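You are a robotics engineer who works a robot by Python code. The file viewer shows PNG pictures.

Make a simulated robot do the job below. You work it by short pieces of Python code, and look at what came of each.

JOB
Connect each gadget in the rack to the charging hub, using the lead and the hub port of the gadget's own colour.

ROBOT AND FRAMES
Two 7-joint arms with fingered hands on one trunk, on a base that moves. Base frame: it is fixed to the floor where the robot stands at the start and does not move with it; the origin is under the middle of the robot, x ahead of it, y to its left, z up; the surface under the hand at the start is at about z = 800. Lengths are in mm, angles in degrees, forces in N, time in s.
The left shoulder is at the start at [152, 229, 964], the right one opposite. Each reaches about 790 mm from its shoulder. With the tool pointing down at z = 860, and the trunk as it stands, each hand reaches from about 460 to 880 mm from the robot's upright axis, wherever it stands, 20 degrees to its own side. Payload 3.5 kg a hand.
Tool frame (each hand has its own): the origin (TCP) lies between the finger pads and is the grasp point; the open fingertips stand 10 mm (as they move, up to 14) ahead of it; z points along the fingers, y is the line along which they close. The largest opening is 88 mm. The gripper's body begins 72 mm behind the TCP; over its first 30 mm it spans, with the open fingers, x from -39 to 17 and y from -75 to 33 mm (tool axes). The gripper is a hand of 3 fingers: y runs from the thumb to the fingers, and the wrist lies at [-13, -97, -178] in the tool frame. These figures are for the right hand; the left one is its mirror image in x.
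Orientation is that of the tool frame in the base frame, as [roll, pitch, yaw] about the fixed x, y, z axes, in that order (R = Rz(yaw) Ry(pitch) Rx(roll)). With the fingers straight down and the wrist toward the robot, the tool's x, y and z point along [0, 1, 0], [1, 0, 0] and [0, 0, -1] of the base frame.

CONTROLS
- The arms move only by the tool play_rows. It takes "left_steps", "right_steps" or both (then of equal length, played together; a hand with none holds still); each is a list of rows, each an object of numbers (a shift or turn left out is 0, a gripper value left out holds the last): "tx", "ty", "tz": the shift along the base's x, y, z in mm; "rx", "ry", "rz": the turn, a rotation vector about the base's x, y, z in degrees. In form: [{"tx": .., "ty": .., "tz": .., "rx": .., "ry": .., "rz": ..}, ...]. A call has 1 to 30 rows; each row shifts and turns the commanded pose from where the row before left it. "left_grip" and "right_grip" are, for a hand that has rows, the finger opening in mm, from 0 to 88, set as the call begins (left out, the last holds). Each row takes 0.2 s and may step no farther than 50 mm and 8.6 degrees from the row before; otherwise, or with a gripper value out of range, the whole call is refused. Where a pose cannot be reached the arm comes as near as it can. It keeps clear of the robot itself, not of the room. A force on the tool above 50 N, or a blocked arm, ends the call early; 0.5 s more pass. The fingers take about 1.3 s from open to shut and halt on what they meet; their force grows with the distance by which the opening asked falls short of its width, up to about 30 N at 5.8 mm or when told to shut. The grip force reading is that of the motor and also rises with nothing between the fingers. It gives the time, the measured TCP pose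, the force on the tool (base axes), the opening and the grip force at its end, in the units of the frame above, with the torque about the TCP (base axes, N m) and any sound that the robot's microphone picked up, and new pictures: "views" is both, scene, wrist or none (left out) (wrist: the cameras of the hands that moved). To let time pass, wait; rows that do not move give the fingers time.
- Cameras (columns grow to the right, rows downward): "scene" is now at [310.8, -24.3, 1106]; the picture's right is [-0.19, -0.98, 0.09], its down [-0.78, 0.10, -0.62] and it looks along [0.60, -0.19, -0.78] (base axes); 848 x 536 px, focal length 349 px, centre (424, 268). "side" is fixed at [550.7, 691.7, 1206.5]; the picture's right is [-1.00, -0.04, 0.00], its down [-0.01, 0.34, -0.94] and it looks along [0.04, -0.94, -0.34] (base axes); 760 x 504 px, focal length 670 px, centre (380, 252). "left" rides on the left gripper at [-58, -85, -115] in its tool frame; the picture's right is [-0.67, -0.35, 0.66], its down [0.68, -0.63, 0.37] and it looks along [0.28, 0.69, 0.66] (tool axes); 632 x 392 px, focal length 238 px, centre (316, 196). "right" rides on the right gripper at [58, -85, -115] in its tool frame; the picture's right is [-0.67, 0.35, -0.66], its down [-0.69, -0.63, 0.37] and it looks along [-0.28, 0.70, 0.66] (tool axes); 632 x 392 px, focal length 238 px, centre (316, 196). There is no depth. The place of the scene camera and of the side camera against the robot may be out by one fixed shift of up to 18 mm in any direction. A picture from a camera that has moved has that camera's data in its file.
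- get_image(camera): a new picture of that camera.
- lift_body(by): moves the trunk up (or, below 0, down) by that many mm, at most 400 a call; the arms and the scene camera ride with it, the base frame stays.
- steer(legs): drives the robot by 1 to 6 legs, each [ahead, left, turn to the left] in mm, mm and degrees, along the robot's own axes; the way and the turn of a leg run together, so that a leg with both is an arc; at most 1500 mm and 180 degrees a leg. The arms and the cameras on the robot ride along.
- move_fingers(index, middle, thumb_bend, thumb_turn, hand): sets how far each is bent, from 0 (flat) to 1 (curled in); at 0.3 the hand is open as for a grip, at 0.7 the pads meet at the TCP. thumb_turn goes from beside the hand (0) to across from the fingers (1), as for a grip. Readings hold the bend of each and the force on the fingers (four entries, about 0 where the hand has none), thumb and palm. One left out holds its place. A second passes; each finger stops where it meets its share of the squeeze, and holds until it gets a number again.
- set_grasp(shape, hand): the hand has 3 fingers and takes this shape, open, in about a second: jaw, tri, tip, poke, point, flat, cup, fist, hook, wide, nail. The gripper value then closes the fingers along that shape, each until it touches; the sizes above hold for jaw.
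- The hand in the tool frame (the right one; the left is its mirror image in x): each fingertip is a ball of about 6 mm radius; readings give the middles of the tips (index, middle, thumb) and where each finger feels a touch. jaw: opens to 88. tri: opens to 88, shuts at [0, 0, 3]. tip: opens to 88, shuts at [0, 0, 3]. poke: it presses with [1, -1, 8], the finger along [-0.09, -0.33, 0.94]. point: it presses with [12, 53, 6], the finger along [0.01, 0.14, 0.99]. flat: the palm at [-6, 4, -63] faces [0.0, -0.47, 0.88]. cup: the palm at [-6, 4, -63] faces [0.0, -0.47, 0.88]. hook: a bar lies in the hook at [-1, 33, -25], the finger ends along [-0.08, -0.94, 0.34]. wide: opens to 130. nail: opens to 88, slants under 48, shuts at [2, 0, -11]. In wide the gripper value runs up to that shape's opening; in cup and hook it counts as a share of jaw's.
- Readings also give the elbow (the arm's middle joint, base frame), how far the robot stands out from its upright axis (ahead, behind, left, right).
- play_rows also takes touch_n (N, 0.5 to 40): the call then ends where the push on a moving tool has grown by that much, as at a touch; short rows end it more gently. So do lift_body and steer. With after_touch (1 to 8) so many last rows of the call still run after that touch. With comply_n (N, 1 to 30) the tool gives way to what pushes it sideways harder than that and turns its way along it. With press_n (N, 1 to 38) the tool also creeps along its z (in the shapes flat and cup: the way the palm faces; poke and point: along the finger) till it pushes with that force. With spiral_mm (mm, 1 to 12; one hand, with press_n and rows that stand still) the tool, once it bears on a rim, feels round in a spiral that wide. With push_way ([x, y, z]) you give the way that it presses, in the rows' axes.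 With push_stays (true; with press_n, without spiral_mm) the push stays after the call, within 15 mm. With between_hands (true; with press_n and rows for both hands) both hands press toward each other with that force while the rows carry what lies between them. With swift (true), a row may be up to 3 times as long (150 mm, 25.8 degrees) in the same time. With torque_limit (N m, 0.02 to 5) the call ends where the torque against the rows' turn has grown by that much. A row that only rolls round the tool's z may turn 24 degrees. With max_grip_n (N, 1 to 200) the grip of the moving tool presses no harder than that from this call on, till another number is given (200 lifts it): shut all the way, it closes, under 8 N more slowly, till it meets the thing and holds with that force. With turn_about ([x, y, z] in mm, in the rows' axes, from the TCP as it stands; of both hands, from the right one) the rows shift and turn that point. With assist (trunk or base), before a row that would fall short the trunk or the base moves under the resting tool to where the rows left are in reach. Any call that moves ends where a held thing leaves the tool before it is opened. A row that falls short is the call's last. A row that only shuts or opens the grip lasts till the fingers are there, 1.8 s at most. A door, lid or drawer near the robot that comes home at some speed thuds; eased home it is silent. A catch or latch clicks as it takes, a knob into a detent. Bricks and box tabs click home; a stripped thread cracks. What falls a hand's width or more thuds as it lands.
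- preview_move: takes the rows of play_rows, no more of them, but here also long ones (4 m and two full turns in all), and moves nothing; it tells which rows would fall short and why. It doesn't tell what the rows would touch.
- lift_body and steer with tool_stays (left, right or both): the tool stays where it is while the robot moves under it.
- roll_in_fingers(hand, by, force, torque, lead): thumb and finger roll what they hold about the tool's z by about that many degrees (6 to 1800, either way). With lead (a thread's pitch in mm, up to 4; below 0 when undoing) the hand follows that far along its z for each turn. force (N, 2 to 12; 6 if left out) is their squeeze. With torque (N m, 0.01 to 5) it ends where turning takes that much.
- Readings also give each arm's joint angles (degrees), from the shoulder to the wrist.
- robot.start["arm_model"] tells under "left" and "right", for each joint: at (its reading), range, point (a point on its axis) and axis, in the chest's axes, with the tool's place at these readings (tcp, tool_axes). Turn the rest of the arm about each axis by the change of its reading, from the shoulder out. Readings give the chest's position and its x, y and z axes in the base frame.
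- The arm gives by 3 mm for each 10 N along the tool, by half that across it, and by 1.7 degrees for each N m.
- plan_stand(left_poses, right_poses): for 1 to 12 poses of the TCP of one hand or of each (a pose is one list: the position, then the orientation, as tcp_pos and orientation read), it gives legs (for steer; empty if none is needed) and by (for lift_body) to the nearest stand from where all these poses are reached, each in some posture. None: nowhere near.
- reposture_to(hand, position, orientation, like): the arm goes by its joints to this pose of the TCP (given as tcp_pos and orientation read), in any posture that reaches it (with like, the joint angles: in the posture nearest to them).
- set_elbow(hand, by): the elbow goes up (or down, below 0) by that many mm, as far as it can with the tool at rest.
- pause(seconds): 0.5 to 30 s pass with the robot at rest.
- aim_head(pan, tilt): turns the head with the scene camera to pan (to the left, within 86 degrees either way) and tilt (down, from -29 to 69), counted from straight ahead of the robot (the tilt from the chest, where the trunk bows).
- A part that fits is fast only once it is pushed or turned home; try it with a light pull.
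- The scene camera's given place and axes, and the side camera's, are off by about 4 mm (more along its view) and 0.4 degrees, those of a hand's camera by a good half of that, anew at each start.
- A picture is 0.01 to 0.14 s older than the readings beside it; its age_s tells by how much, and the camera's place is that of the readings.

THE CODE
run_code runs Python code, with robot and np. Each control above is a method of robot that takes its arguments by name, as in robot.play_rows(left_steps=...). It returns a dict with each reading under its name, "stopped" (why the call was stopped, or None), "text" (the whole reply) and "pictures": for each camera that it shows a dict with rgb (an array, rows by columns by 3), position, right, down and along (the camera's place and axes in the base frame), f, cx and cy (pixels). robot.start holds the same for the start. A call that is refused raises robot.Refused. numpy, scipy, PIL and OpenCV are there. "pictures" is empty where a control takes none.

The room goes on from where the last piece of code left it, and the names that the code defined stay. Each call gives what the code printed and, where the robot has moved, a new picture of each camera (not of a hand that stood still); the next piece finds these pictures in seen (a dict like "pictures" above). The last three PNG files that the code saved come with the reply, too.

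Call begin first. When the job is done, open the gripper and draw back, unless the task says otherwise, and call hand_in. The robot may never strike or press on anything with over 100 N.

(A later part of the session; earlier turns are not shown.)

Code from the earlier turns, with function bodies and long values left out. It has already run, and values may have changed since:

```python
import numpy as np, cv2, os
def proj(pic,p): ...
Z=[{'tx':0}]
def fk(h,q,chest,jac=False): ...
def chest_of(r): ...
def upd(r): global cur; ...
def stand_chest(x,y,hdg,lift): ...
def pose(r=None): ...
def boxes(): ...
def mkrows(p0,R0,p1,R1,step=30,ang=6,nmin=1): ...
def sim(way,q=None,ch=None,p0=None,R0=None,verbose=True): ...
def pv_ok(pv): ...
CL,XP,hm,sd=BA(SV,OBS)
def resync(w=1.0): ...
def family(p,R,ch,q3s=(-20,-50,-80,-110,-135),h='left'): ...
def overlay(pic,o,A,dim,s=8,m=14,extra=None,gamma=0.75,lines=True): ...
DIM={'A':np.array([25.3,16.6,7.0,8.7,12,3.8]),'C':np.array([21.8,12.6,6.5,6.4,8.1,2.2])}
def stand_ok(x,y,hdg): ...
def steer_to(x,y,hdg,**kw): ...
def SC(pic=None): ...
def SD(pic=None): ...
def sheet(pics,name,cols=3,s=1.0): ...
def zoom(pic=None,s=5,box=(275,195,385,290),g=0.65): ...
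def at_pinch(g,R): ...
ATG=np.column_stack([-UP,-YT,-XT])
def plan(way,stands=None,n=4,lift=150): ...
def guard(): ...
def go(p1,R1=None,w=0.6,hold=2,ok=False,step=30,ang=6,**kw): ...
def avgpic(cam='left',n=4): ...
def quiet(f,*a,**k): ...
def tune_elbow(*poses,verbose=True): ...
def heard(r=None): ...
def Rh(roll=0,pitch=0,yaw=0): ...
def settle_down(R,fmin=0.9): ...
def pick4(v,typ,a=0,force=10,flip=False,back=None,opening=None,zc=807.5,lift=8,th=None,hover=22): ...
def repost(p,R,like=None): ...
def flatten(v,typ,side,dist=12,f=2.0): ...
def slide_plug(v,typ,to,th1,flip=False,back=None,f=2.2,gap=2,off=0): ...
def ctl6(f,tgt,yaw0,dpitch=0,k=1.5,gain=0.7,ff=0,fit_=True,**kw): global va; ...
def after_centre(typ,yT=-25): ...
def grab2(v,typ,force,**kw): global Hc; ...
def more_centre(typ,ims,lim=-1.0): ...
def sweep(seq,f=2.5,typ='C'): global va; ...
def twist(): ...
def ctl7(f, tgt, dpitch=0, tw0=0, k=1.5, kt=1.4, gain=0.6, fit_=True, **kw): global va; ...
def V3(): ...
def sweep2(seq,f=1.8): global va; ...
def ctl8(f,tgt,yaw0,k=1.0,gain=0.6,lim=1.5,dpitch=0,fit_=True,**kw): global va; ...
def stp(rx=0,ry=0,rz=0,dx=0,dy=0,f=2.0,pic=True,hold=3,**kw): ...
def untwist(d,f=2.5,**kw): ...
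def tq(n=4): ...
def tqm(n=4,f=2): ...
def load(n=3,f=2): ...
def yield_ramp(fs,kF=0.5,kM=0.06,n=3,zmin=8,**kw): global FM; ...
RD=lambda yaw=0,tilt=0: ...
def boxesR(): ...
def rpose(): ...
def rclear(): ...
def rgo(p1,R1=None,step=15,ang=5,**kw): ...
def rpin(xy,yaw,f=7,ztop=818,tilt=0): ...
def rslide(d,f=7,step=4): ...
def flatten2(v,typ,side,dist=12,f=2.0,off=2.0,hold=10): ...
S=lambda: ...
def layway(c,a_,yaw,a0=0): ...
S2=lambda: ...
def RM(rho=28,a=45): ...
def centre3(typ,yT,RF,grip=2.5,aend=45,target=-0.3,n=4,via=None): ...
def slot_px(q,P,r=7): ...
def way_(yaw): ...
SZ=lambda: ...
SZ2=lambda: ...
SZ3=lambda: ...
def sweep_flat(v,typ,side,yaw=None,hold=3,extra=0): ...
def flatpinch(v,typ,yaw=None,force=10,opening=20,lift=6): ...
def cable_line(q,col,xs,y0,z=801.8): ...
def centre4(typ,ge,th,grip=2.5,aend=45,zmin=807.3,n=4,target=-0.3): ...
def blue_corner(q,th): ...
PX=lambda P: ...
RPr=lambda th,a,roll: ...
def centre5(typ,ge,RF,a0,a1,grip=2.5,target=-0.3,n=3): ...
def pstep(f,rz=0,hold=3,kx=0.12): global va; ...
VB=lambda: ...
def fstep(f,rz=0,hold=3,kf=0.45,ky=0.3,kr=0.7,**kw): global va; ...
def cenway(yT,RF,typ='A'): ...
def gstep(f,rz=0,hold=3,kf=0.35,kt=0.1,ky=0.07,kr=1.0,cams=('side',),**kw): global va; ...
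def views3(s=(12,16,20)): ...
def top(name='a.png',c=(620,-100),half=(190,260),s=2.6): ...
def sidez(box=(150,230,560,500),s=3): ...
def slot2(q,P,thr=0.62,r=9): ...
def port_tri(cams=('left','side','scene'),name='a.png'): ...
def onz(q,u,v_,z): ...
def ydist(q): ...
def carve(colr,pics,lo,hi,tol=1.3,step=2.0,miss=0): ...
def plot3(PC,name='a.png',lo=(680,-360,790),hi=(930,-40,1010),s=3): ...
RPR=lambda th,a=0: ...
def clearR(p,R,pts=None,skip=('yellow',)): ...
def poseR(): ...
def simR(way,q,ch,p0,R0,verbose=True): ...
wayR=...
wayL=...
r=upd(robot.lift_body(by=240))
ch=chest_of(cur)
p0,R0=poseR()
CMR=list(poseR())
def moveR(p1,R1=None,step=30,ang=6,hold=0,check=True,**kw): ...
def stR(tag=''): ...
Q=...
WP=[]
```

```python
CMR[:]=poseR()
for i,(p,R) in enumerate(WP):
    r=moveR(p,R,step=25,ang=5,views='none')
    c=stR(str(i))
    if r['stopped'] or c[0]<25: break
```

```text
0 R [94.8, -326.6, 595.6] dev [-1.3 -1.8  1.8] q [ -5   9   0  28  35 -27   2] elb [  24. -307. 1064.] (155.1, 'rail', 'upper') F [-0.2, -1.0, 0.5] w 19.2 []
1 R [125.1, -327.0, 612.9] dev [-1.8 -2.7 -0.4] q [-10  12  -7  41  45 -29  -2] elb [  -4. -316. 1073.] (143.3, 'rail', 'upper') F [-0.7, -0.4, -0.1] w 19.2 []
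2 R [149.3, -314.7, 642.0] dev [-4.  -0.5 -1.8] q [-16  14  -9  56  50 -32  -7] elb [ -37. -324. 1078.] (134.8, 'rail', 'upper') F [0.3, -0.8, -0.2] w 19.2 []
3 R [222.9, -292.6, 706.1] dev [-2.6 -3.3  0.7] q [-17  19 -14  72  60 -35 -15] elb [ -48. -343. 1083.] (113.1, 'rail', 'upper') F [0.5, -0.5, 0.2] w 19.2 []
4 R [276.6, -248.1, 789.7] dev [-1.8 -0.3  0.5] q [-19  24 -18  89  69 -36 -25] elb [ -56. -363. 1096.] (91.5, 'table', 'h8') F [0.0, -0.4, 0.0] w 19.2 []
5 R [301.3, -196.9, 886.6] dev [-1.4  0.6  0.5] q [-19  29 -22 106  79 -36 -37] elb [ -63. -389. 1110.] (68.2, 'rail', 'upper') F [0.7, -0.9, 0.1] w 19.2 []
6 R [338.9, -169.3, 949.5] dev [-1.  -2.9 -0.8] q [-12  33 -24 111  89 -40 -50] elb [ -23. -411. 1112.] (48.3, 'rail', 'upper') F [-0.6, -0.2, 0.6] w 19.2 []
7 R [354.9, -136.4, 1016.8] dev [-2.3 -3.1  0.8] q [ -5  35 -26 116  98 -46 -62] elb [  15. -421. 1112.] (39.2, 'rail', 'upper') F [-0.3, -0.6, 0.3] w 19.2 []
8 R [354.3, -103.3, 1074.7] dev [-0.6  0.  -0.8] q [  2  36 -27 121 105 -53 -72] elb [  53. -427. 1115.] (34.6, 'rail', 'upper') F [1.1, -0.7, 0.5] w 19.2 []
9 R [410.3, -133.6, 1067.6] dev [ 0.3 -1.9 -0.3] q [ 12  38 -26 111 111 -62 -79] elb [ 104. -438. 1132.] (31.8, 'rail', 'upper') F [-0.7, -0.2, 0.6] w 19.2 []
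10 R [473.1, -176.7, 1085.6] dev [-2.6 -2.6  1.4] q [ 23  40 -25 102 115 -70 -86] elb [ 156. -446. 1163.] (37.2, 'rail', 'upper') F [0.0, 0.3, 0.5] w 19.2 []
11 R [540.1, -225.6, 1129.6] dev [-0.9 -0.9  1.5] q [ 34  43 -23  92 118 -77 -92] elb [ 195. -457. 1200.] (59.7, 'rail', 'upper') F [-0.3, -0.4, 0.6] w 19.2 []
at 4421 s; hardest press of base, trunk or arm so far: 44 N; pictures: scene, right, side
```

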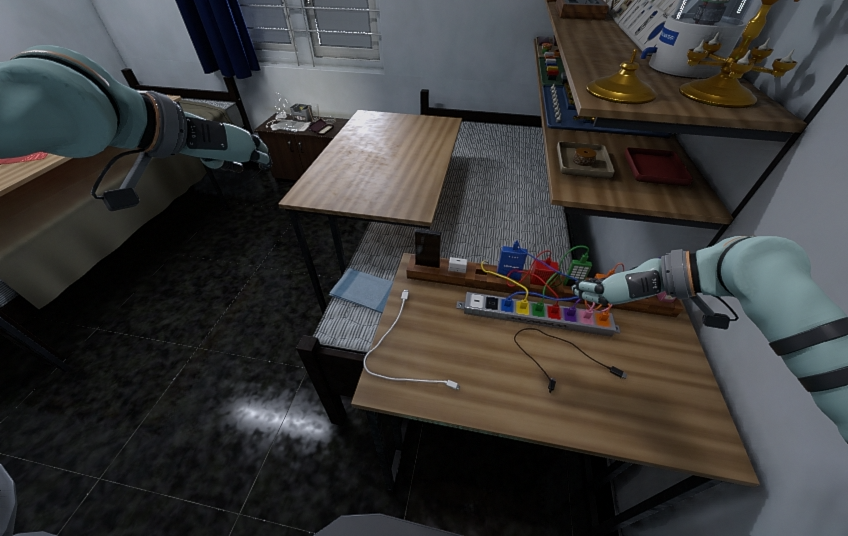

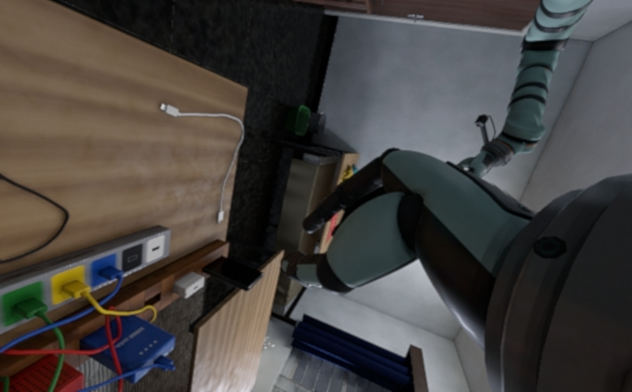

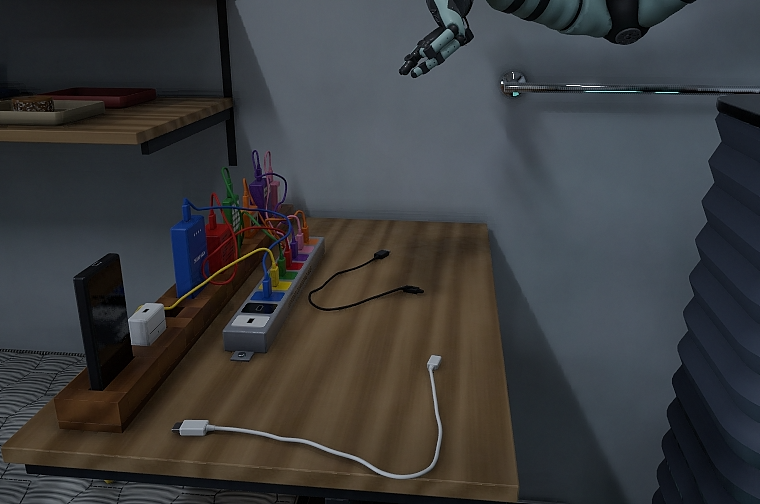

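```python
w_=at_pinch([610,-120,1345],RPR(212,-32))
_=simR([w_],cur['right_joint angles'],chest_of(cur),*poseR())
moveR(*w_,step=25,views='none');stR()
go(*at_pinch([600,200,1370],Rh(0,10,5)),step=25)
for by in (-160,-155):
    r=upd(robot.lift_body(by=by));resync();CMR[:]=poseR();print(r['stopped'],r['chest position'],r['left_tcp_pos'],r['left_joint angles'],r['left_elbow']);c=stR()
    if c[0]<20: break
```

```text
[ 609. -121. 1348.] q [  85.   32.  -39.   52.  141. -106.  -65.] err 0.1 elb [ 340. -340. 1395.] (76.9, 'rail', 'upper')
 R [607.5, -121.3, 1346.8] dev [-1.2 -0.5 -0.7] q [  84   32  -39   54  141 -106  -64] elb [ 339. -345. 1394.] (223.5, 'wall', 'upper') F [0.2, -0.4, -0.3] w 19.2 []
None [41.0, -18.0, 1205.6] [596.7, 199.9, 1216.2] [67.3, 78.9, -30.5, 100.1, 126.9, -80.1, -34.0] [298.3, 453.3, 1241.7]
 R [605.8, -121.4, 1190.6] dev [0. 0. 0.] q [  83   33  -29   66  137 -111  -53] elb [ 360. -356. 1204.] (152.8, 'rail', 'upper') F [-0.5, 0.4, 0.2] w 19.2 []
None [100.5, -23.8, 1039.6] [598.3, 200.4, 1062.1] [67.0, 90.4, -15.5, 111.1, 132.1, -80.9, -27.9] [318.5, 469.0, 1080.6]
 R [605.8, -122.1, 1036.0] dev [0. 0. 0.] q [  91   45  -30   86  140 -105  -43] elb [ 408. -404. 1029.] (91.2, 'rail', 'upper') F [0.0, -0.6, 0.1] w 19.2 []
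at 4431 s; hardest press of base, trunk or arm so far: 44 N; pictures: scene, right, left, side
```

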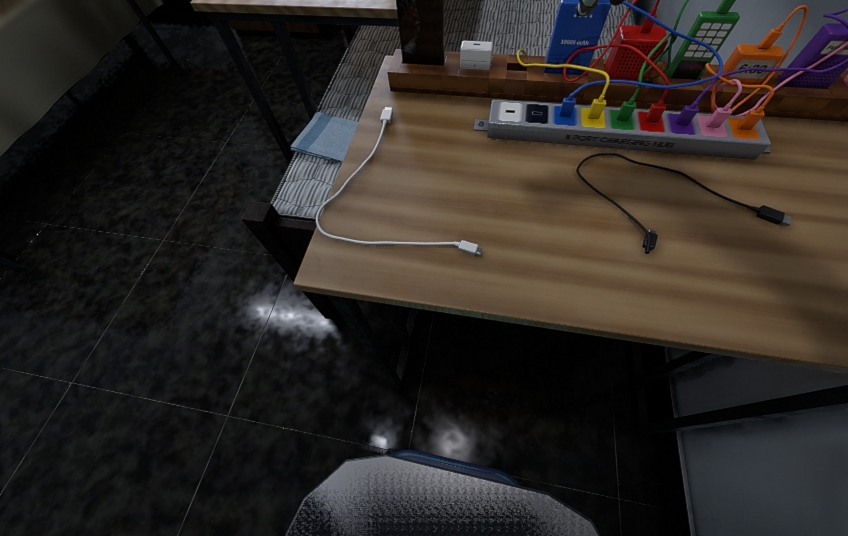

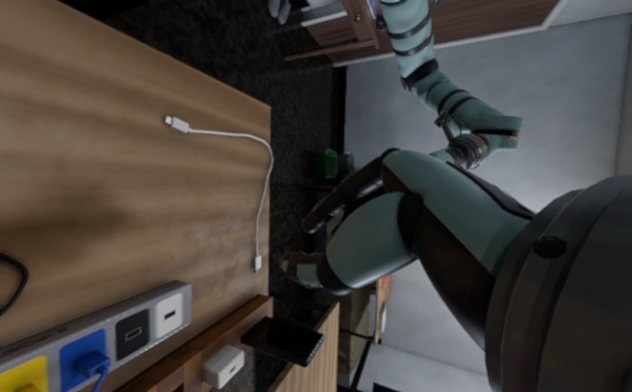

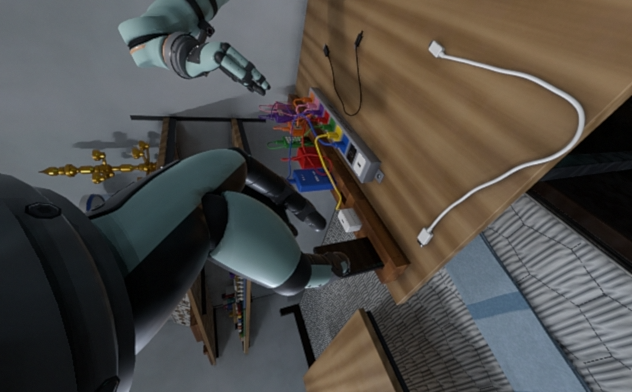

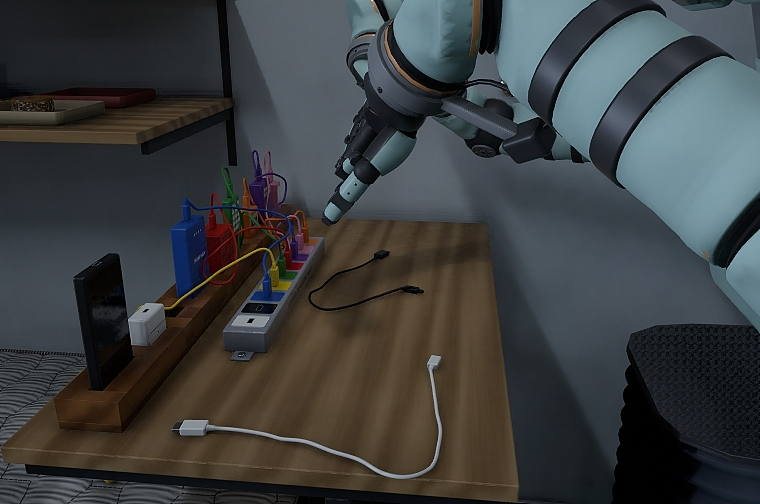

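```python
steer_to(145,-88,-10);CMR[:]=poseR();stR();print(guard(),cur['left_tcp_pos'],cur['left_joint angles'])
r=upd(robot.aim_head(pan=8,tilt=26))
ch=chest_of(cur)
print('R');_=simR(wayR,cur['right_joint angles'],ch,*poseR())
print('L');_=sim([at_pinch([760,20,1030],Rh(0,20,0))]+wayL)
```

```text
steer None [148.6, -88.2, -9.8] [618.0, 256.0, 583.0, 424.0]
 R [697.7, -232.5, 1034.7] dev [0. 0. 0.] q [  91   45  -30   86  140 -105  -43] elb [ 478. -495. 1026.] (37.5, 'rail', 'upper') F [0.2, 0.1, -0.5] w 19.2 []
(170.0, 'black', 'h12') [714.7, 87.3, 1060.6] [66.9, 90.3, -15.5, 111.2, 132.1, -80.8, -27.9]
R
   [ 699. -231. 1003.] q [  89.   42.  -32.   80.  144. -110.  -50.] err 0.0 elb [ 483. -487. 1015.] (44.3, 'rail', 'upper')
   [ 767. -182.  881.] q [  88.   23.  -33.   53.  132. -110.  -74.] err 0.1 elb [ 509. -401.  974.] (29.9, 'red', 'h11')
   [ 779. -111.  938.] q [ 102.   14.  -36.   37.  130. -107.  -66.] err 0.1 elb [ 524. -332. 1035.] (33.2, 'blue', 'h11')
   [674. -95. 941.] q [ 89.  29. -42.  92. 115. -90. -28.] err 0.1 elb [ 505. -425.  984.] (62.4, 'blue', 'h11')
   [ 649. -220. 1003.] q [ 84.  51. -32. 109. 121. -91. -20.] err 0.1 elb [ 452. -530. 1010.] (14.6, 'rail', 'upper')
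L
   [ 758.74   20.09 1032.72] q [ 84.  72. -32.  97. 128. -91. -19.] err 0.2 elb [ 539.  310. 1057.] (119.8, 'black', 'h11')
   [798.98 -79.92 962.82] q [ 88.  52. -41.  83. 116. -87. -19.] err 0.2 elb [ 586.  223. 1024.] (49.4, 'blue', 'h12')
   [833.98 -94.92 862.82] q [ 81.  44. -42.  73. 106. -78. -32.] err 0.2 elb [587. 195. 971.] (-9.0, 'yellow', 'h10')
   [848.5  -89.89 902.6 ] q [ 81.  47. -40.  78. 100. -74. -33.] err 0.2 elb [585. 209. 980.] (-9.0, 'yellow', 'h10')
   [937.88 -99.84 922.12] q [ 86.  38. -36.  58.  91. -62. -57.] err 0.2 elb [596. 158. 985.] (-9.0, 'yellow', 'h10')
   [ 937.88  -99.84 1082.12] q [106.  37. -35.  44. 100. -78. -54.] err 0.2 elb [ 601.  124. 1087.] (-9.0, 'yellow', 'h10')
   [ 841.08  -94.86 1127.3 ] q [104.  48. -36.  72. 109. -91. -26.] err 0.2 elb [ 594.  181. 1097.] (-9.0, 'yellow', 'h10')
   [ 738.08  -99.86 1132.3 ] q [103.  57. -37.  99. 112. -93.  -4.] err 0.2 elb [ 580.  226. 1104.] (-9.0, 'yellow', 'h10')
at 4434 s; hardest press of base, trunk or arm so far: 44 N; pictures: scene, right, left, side
```

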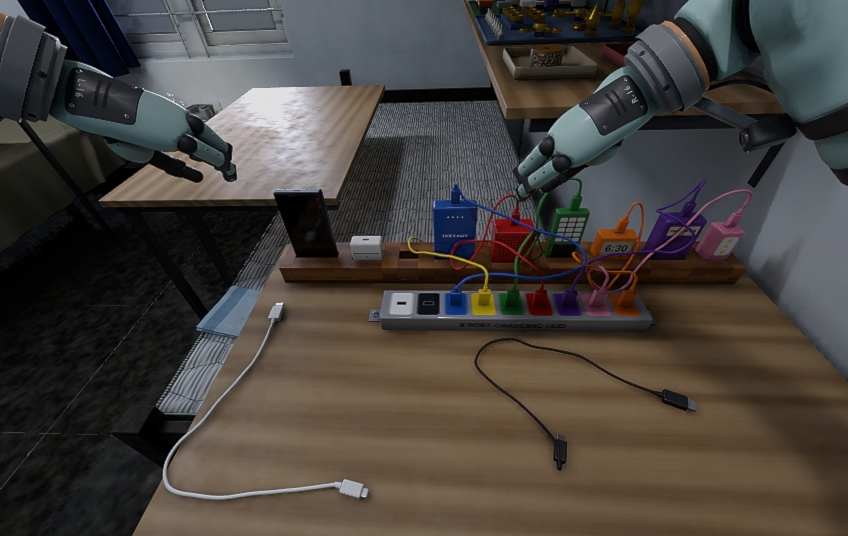

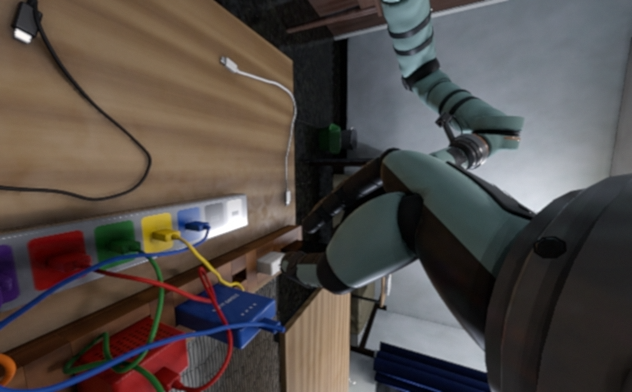

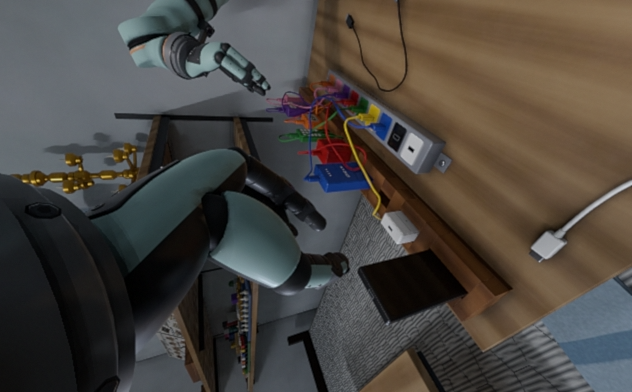

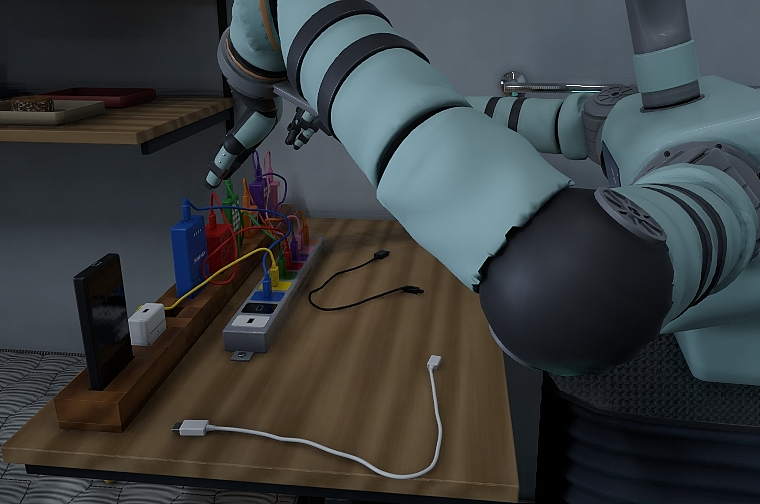

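```python
_boxes0=boxes
def boxes(): return [b for b in _boxes0() if b[0] not in HIDE]
HIDE={'yellow'}
q=None;p0,R0=pose()
for w_ in [at_pinch([910,30,1060],Rh(0,22,5))]+wayL:
    q,e,c=sim([w_],q=q,p0=p0,R0=R0);p0,R0=w_
go(*at_pinch([910,30,1060],Rh(0,22,5)),step=20)
GR=np.array([768,-181,884.]);RG=RPR(221,-30)
moveR(*at_pinch(GR-RG[:,2]*70,RG),step=15,hold=2,right_grip=22,max_grip_n=200,views='wrist');stR()
moveR(*at_pinch(GR-RG[:,2]*25,RG),step=8,hold=3,views='wrist');stR()
def vR(): return avgpic('right',2)
def marks(q,P,s,box,g=0.65):
    im=zoom(q,s,box,g).copy()
    for p,c in P: cv2.drawMarker(im,tuple(np.round((proj(q,p)-box[:2])*s).astype(int)),c,cv2.MARKER_CROSS,12,1)
    return im
def tipsR(): p,R=poseR();return [p+R@np.array(t) for t in cur['right_fingertips']]
def tipsL(): p,R=pose();return [p+R@np.array(t) for t in cur['left_fingertips']]
P=[(GR,(255,0,255))]+[(t,(0,255,0)) for t in tipsR()[::2]]
sheet([marks(vR(),P,4,(200,150,380,320)),marks(SC(avgpic('scene',2)),P,5,(420,190,560,326)),marks(SD(avgpic('side',2)),P,5,(170,170,310,306))],'a.png',2)
```

```text
[ 908.83   29.94 1062.76] q [ 108.   47.  -38.   33.  123. -104.  -43.] err 0.1 elb [ 593.  169. 1112.] (102.9, 'black', 'h12')
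   [798.98 -79.92 962.82] q [ 88.  52. -41.  83. 116. -88. -19.] err 0.3 elb [ 586.  222. 1023.] (49.4, 'blue', 'h12')
   [833.98 -94.92 862.82] q [ 80.  43. -41.  73. 106. -79. -32.] err 0.0 elb [586. 195. 970.] (-2.0, 'blue', 'h8')
   [848.5  -89.89 902.6 ] q [ 81.  46. -39.  78. 100. -75. -33.] err 0.0 elb [585. 208. 979.] (-4.5, 'blue', 'h8')
   [937.88 -99.84 922.12] q [ 86.  37. -36.  58.  91. -62. -57.] err 0.0 elb [596. 158. 984.] (-4.2, 'blue', 'h8')
   [ 937.88  -99.84 1082.12] q [106.  37. -34.  44. 100. -78. -54.] err 0.0 elb [ 601.  124. 1087.] (24.0, 'black', 'h3')
   [ 841.08  -94.86 1127.3 ] q [104.  48. -36.  72. 108. -91. -25.] err 0.1 elb [ 594.  180. 1096.] (110.7, 'shelf', 'h8')
   [ 738.08  -99.86 1132.3 ] q [103.  57. -37.  98. 111. -93.  -4.] err 0.0 elb [ 580.  225. 1103.] (167.0, 'shelf', 'h12')
 R [741.5, -205.6, 947.0] dev [ 1.  -0.7 -0.2] q [  90   32  -33   65  141 -113  -63] elb [ 504. -439.  997.] (72.0, 'blue', 'h11') F [-0.08, 0.07, 0.08] w 21.1 []
 R [759.1, -189.9, 906.5] dev [ 1.7  0.3 -1.7] q [  89   27  -33   59  135 -111  -69] elb [ 504. -418.  981.] (41.0, 'red', 'h11') F [-0.01, -0.23, -0.28] w 21.1 []
at 4442 s; hardest press of base, trunk or arm so far: 44 N; pictures: scene, right, left, side, a.png
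```

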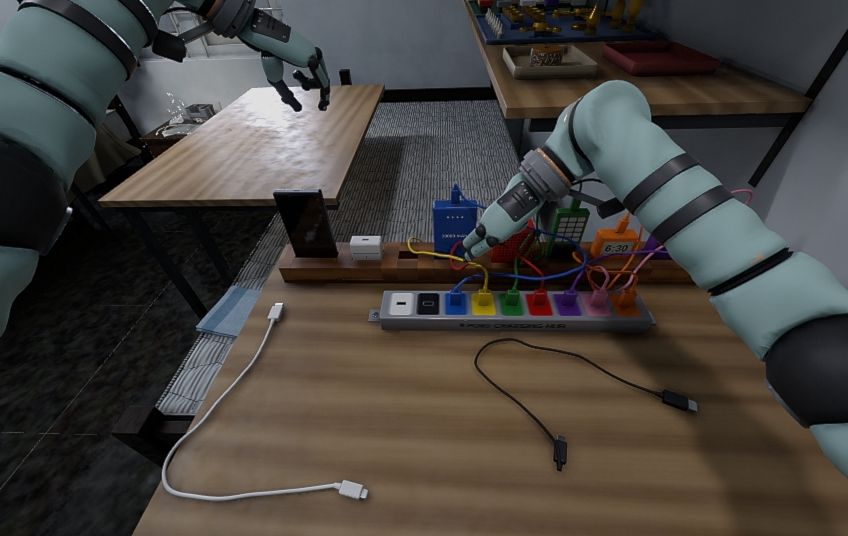

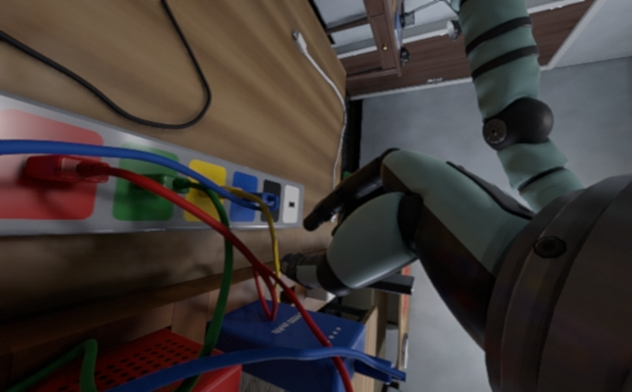

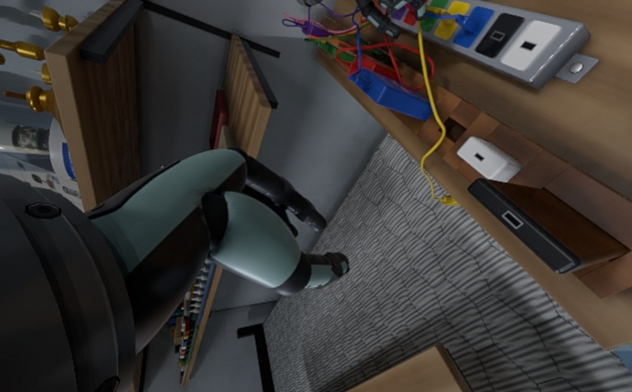

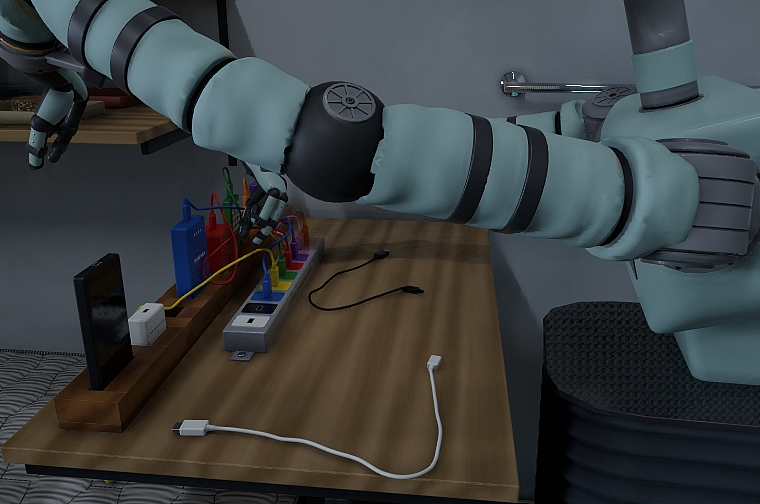

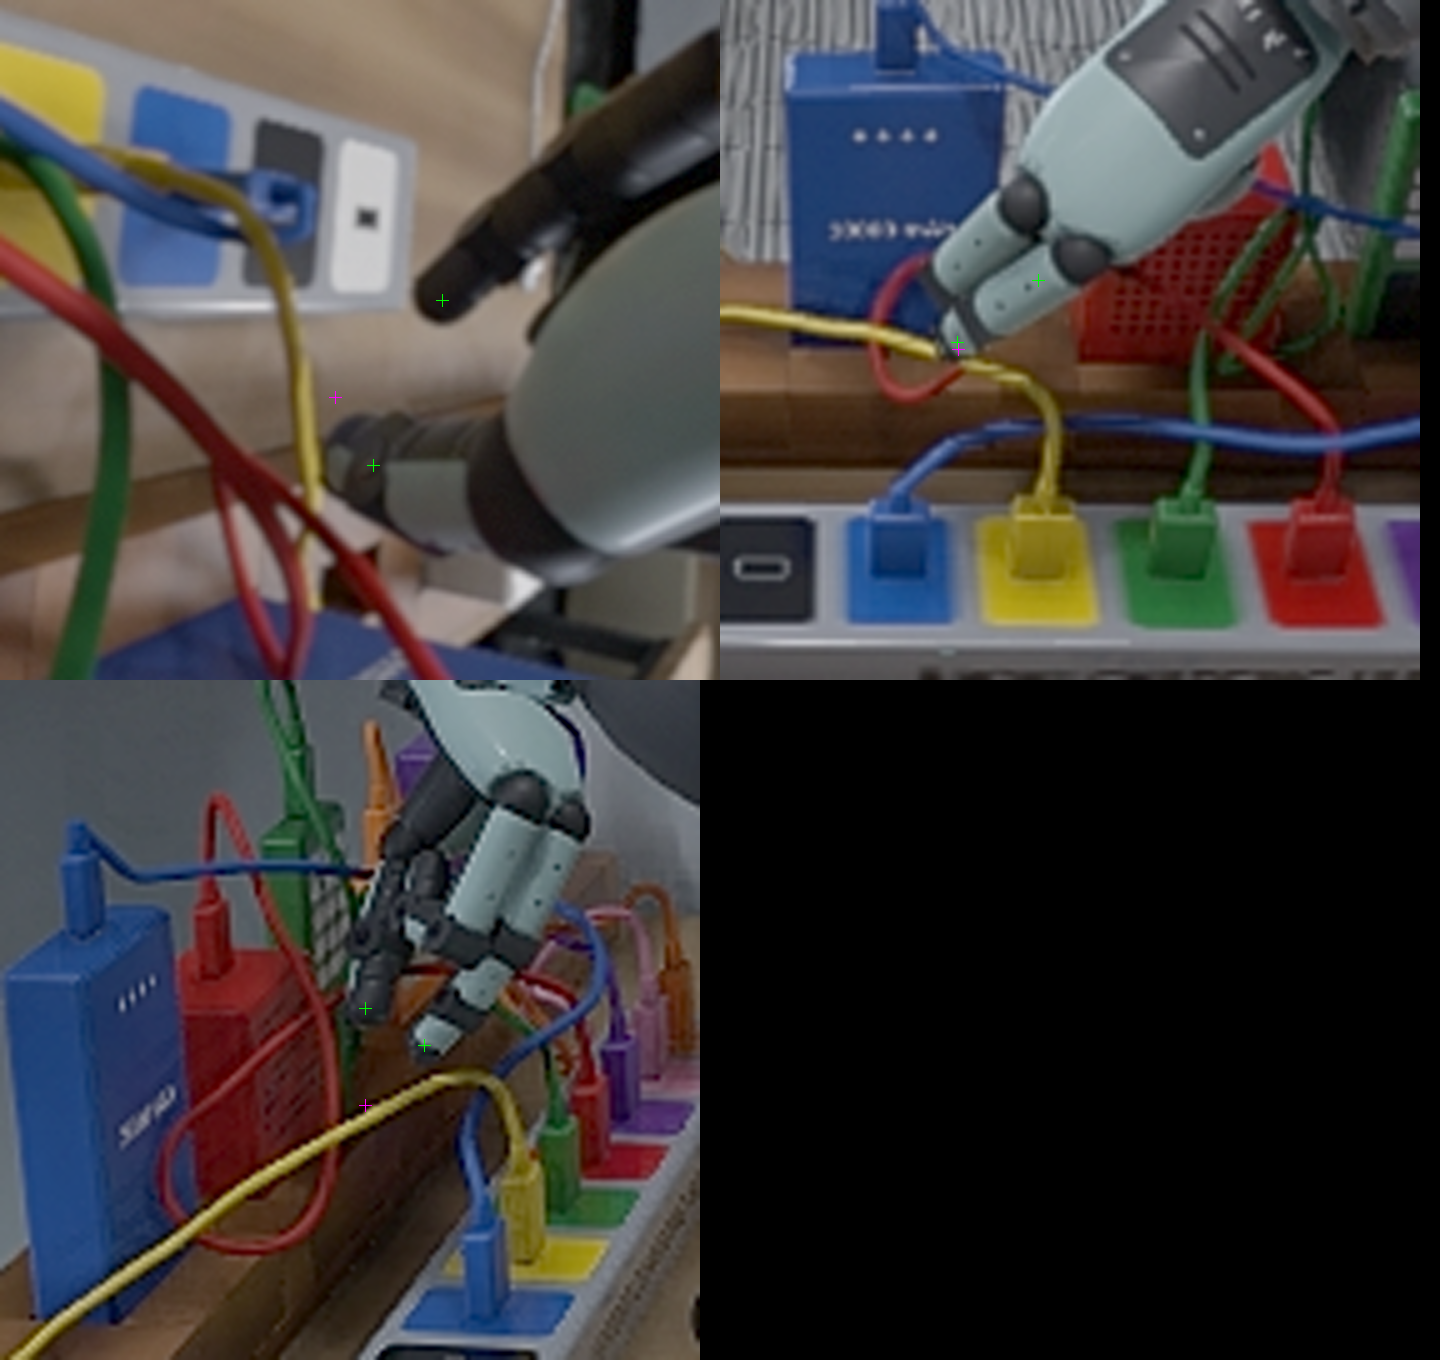

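```python
GR=np.array([767,-181,882.]);dv=poseR()[0]-CMR[0]
p,R=at_pinch(GR+RG[:,2]*11,RG)
moveR(p-dv*0.7,R,step=4,hold=3,views='wrist',touch_n=3);stR()
def viewR(P=[]):
    P=P+[(t,(0,255,0)) for t in tipsR()[::2]];c=poseR()[0];out=[marks(vR(),P,3,(200,150,380,320))]
    for q in (SC(avgpic('scene',2)),SD(avgpic('side',2))):
        u,v_=proj(q,c).astype(int);out.append(marks(q,P,4,(max(u-64,0),max(v_-60,0),max(u-64,0)+128,max(v_-60,0)+128)))
    return out
ims=viewR()
upd(robot.play_rows(right_steps=Z*8,right_grip=0,max_grip_n=12,views='wrist'));stR('shut');print(cur['right_fingertips'],cur['right_finger forces'])
ims+=viewR();sheet(ims,'a.png',3)
```

```text
R [771.7, -178.6, 874.1] dev [ 2.8 -0.  -2.2] q [  88   23  -33   52  131 -109  -75] elb [ 507. -397.  974.] (27.0, 'red', 'h7') F [-0.26, -0.17, 0.2] w 21.1 []
shut R [771.7, -178.5, 874.0] dev [ 2.8  0.1 -2.3] q [  88   23  -33   52  131 -109  -75] elb [ 507. -397.  974.] (27.0, 'red', 'h7') F [-0.15, 0.08, 0.03] w 0.0 []
[[1.1, 2.2, 3.0], [-6.7, -3.0, -47.6], [0.0, -5.9, 3.0]] [0.1, 0.0, 0.0, 0.1, 0.0, 0.1]
at 4448 s; hardest press of base, trunk or arm so far: 44 N; pictures: scene, right, side, a.png
```

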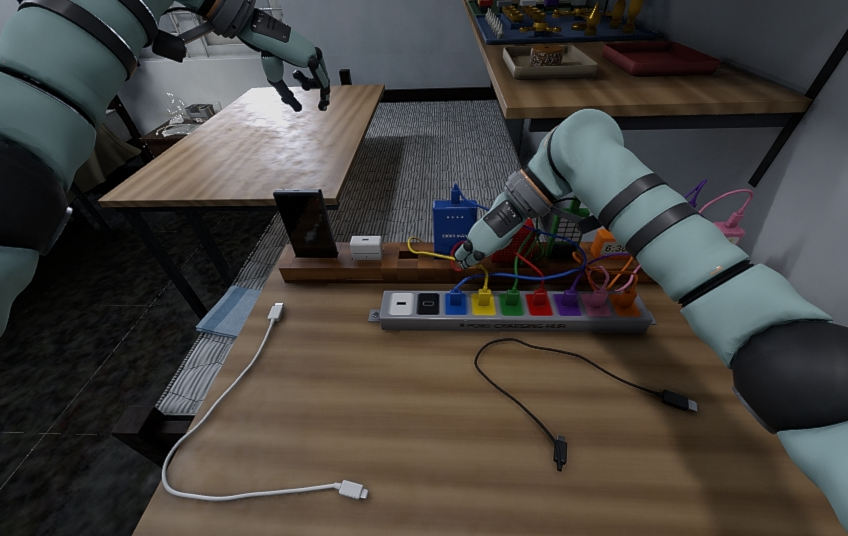

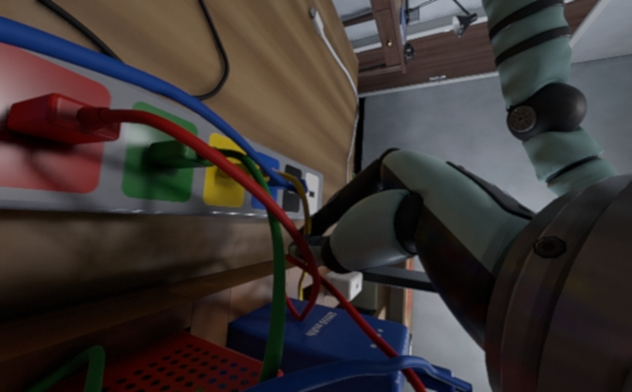

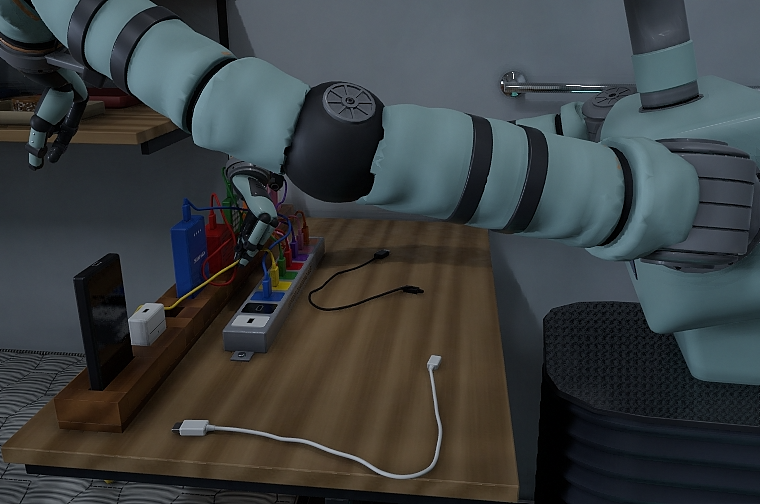

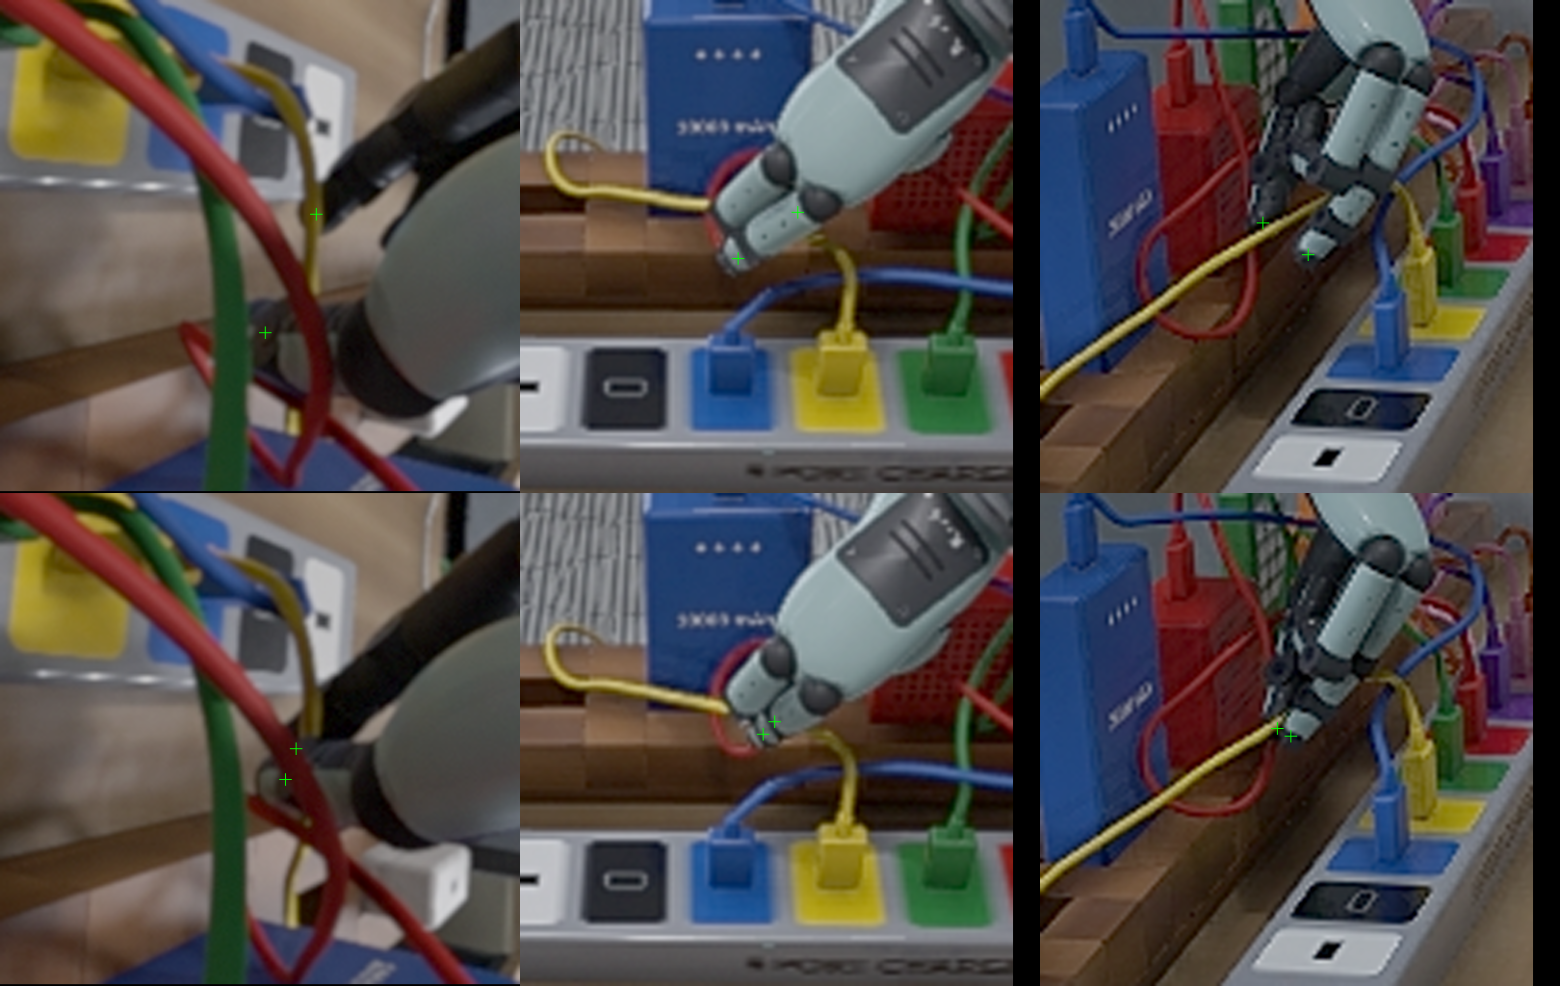

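```python
ims=[]
def viewL(box=(380,0,560,230),s=2.2): return zoom(avgpic(n=2),s,box,0.7)
for g,R in (([772,-160,884],RG),([778,-132,895],RPR(216,-26)),([778,-105,905],RPR(212,-22))):
    r=moveR(*at_pinch(g,R),step=5,ang=2,hold=3,views='wrist',touch_n=3);stR();ims+=viewR()[1:]+[viewL()]
    if r['stopped']: break
sheet(ims,'a.png',3)
```

```text
R [771.7, -161.9, 886.1] dev [ 0.8 -0.9 -0.5] q [  90   21  -34   52  131 -108  -74] elb [ 513. -390.  983.] (33.7, 'blue', 'h11') F [-0.79, -0.38, -0.35] w 0.0 []
STOPPED stopped in row 5 (right hand): the force on the tool changed by as much as was asked; the commanded pose now lies on the row's line, as far along as the tool got
 R [774.1, -151.1, 891.0] dev [0. 0. 0.] q [  92   20  -35   49  129 -107  -71] elb [ 515. -376.  987.] (32.7, 'blue', 'h11') F [-1.3, -1.5, -0.9] w 0.0 []
at 4451 s; hardest press of base, trunk or arm so far: 44 N; pictures: scene, right, side, a.png
```

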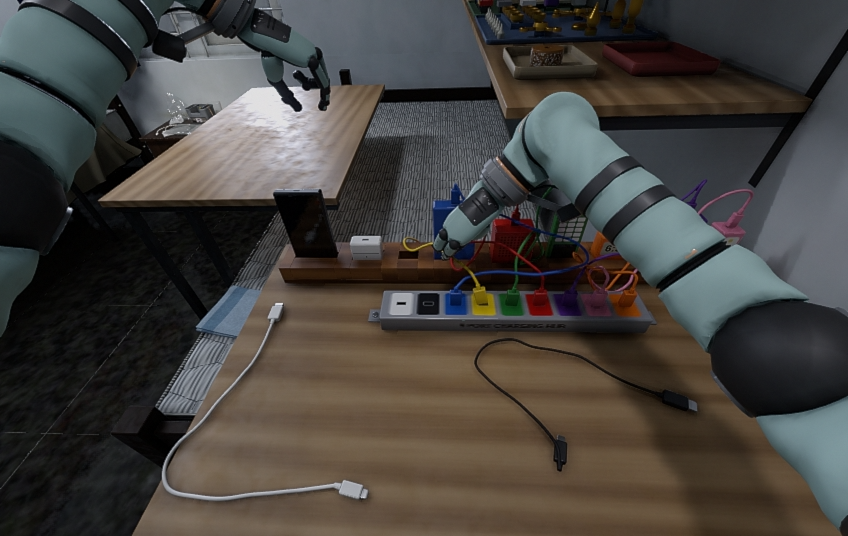

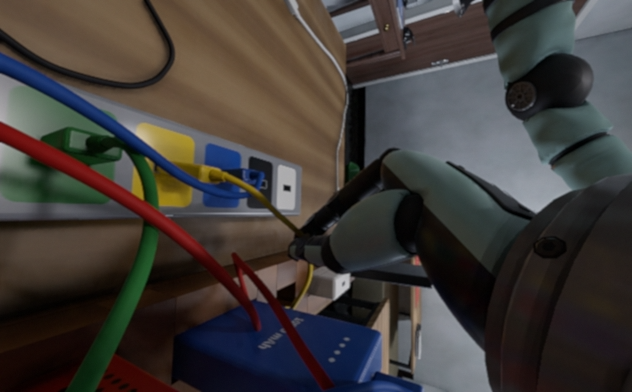

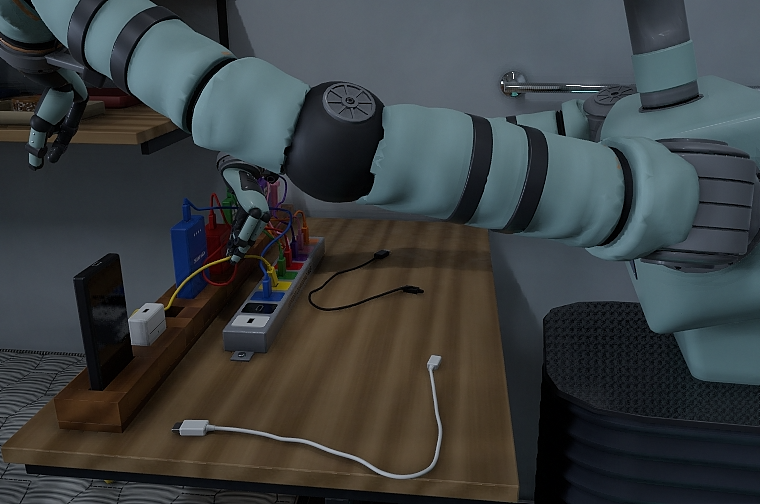

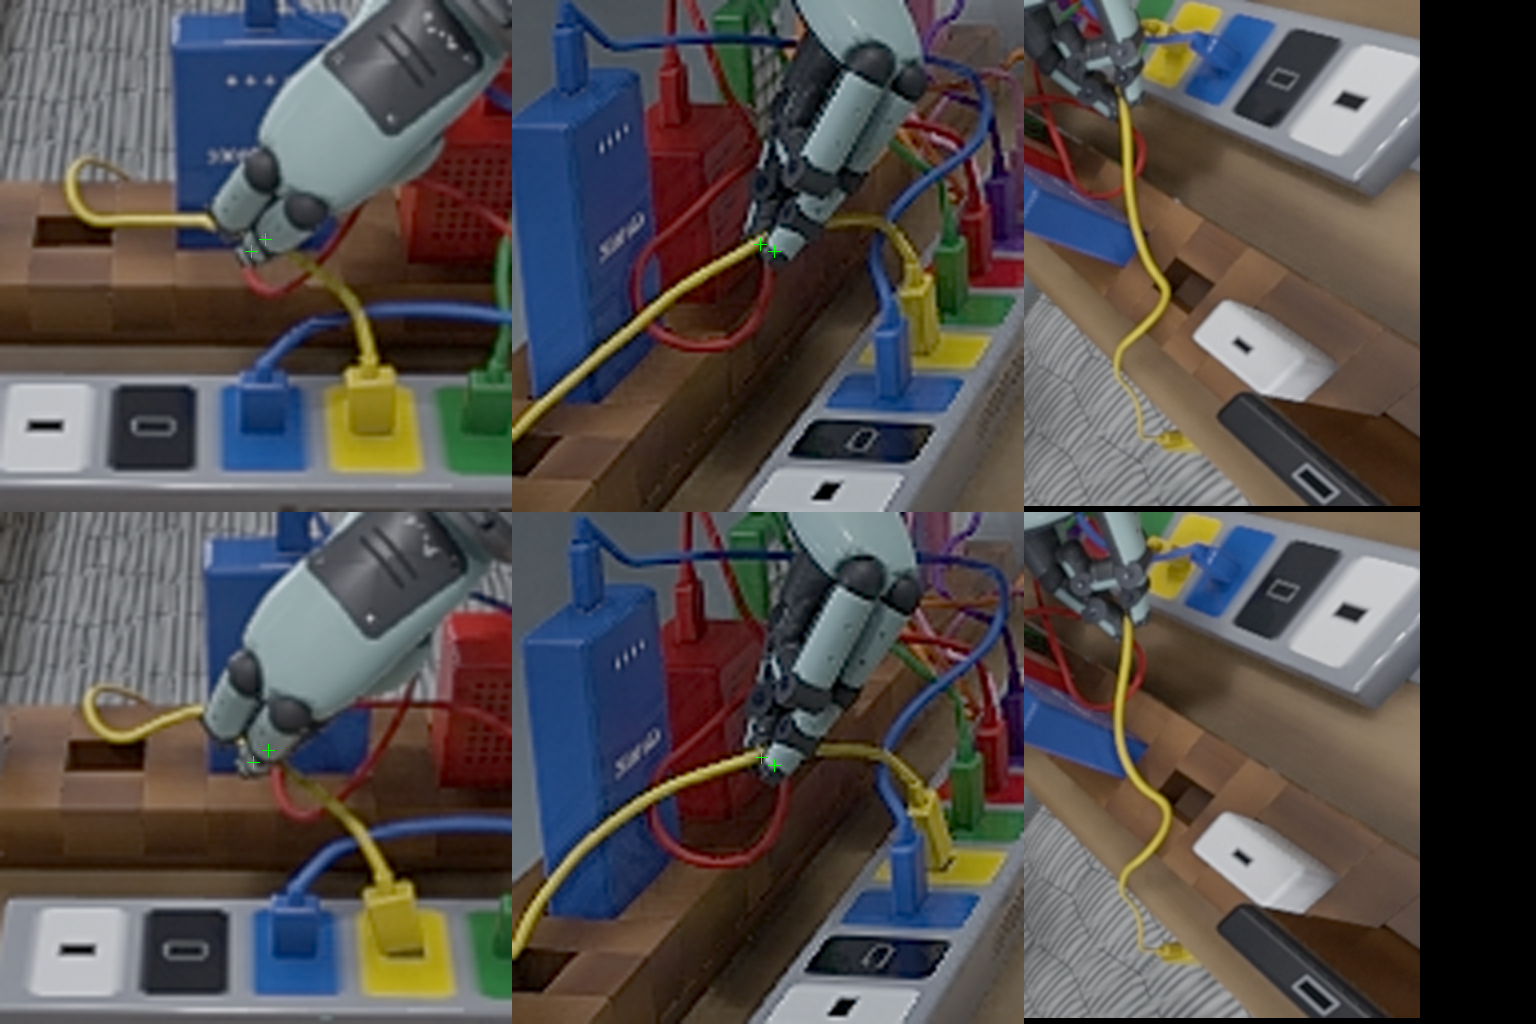

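```python
r=moveR(*at_pinch([765,-172,882],RG),step=4,ang=2,hold=4,views='wrist');stR()
sc=SC(avgpic('scene',3));sd=SD(avgpic('side',3))
sheet([overlay(sc,XP['hyellow'],ATG,DIM['A'],s=10,m=22,gamma=0.6),overlay(sd,XP['hyellow'],ATG,DIM['A'],s=10,m=22,gamma=0.6)]+viewR()[:1],'a.png',3);print(cur['right_fingertips'],cur['right_finger forces'])
```

```text
R [763.7, -171.8, 884.4] dev [-0.2  1.2 -0.2] q [  88   23  -33   56  131 -108  -72] elb [ 507. -404.  972.] (38.8, 'red', 'h11') F [0.57, -0.02, 0.01] w 0.0 []
[[1.1, 2.2, 3.0], [-7.0, -1.2, -48.9], [0.0, -5.9, 3.0]] [0.1, 0.1, 0.1, 0.1, 0.0, 0.0]
at 4454 s; hardest press of base, trunk or arm so far: 44 N; pictures: scene, right, side, a.png
```

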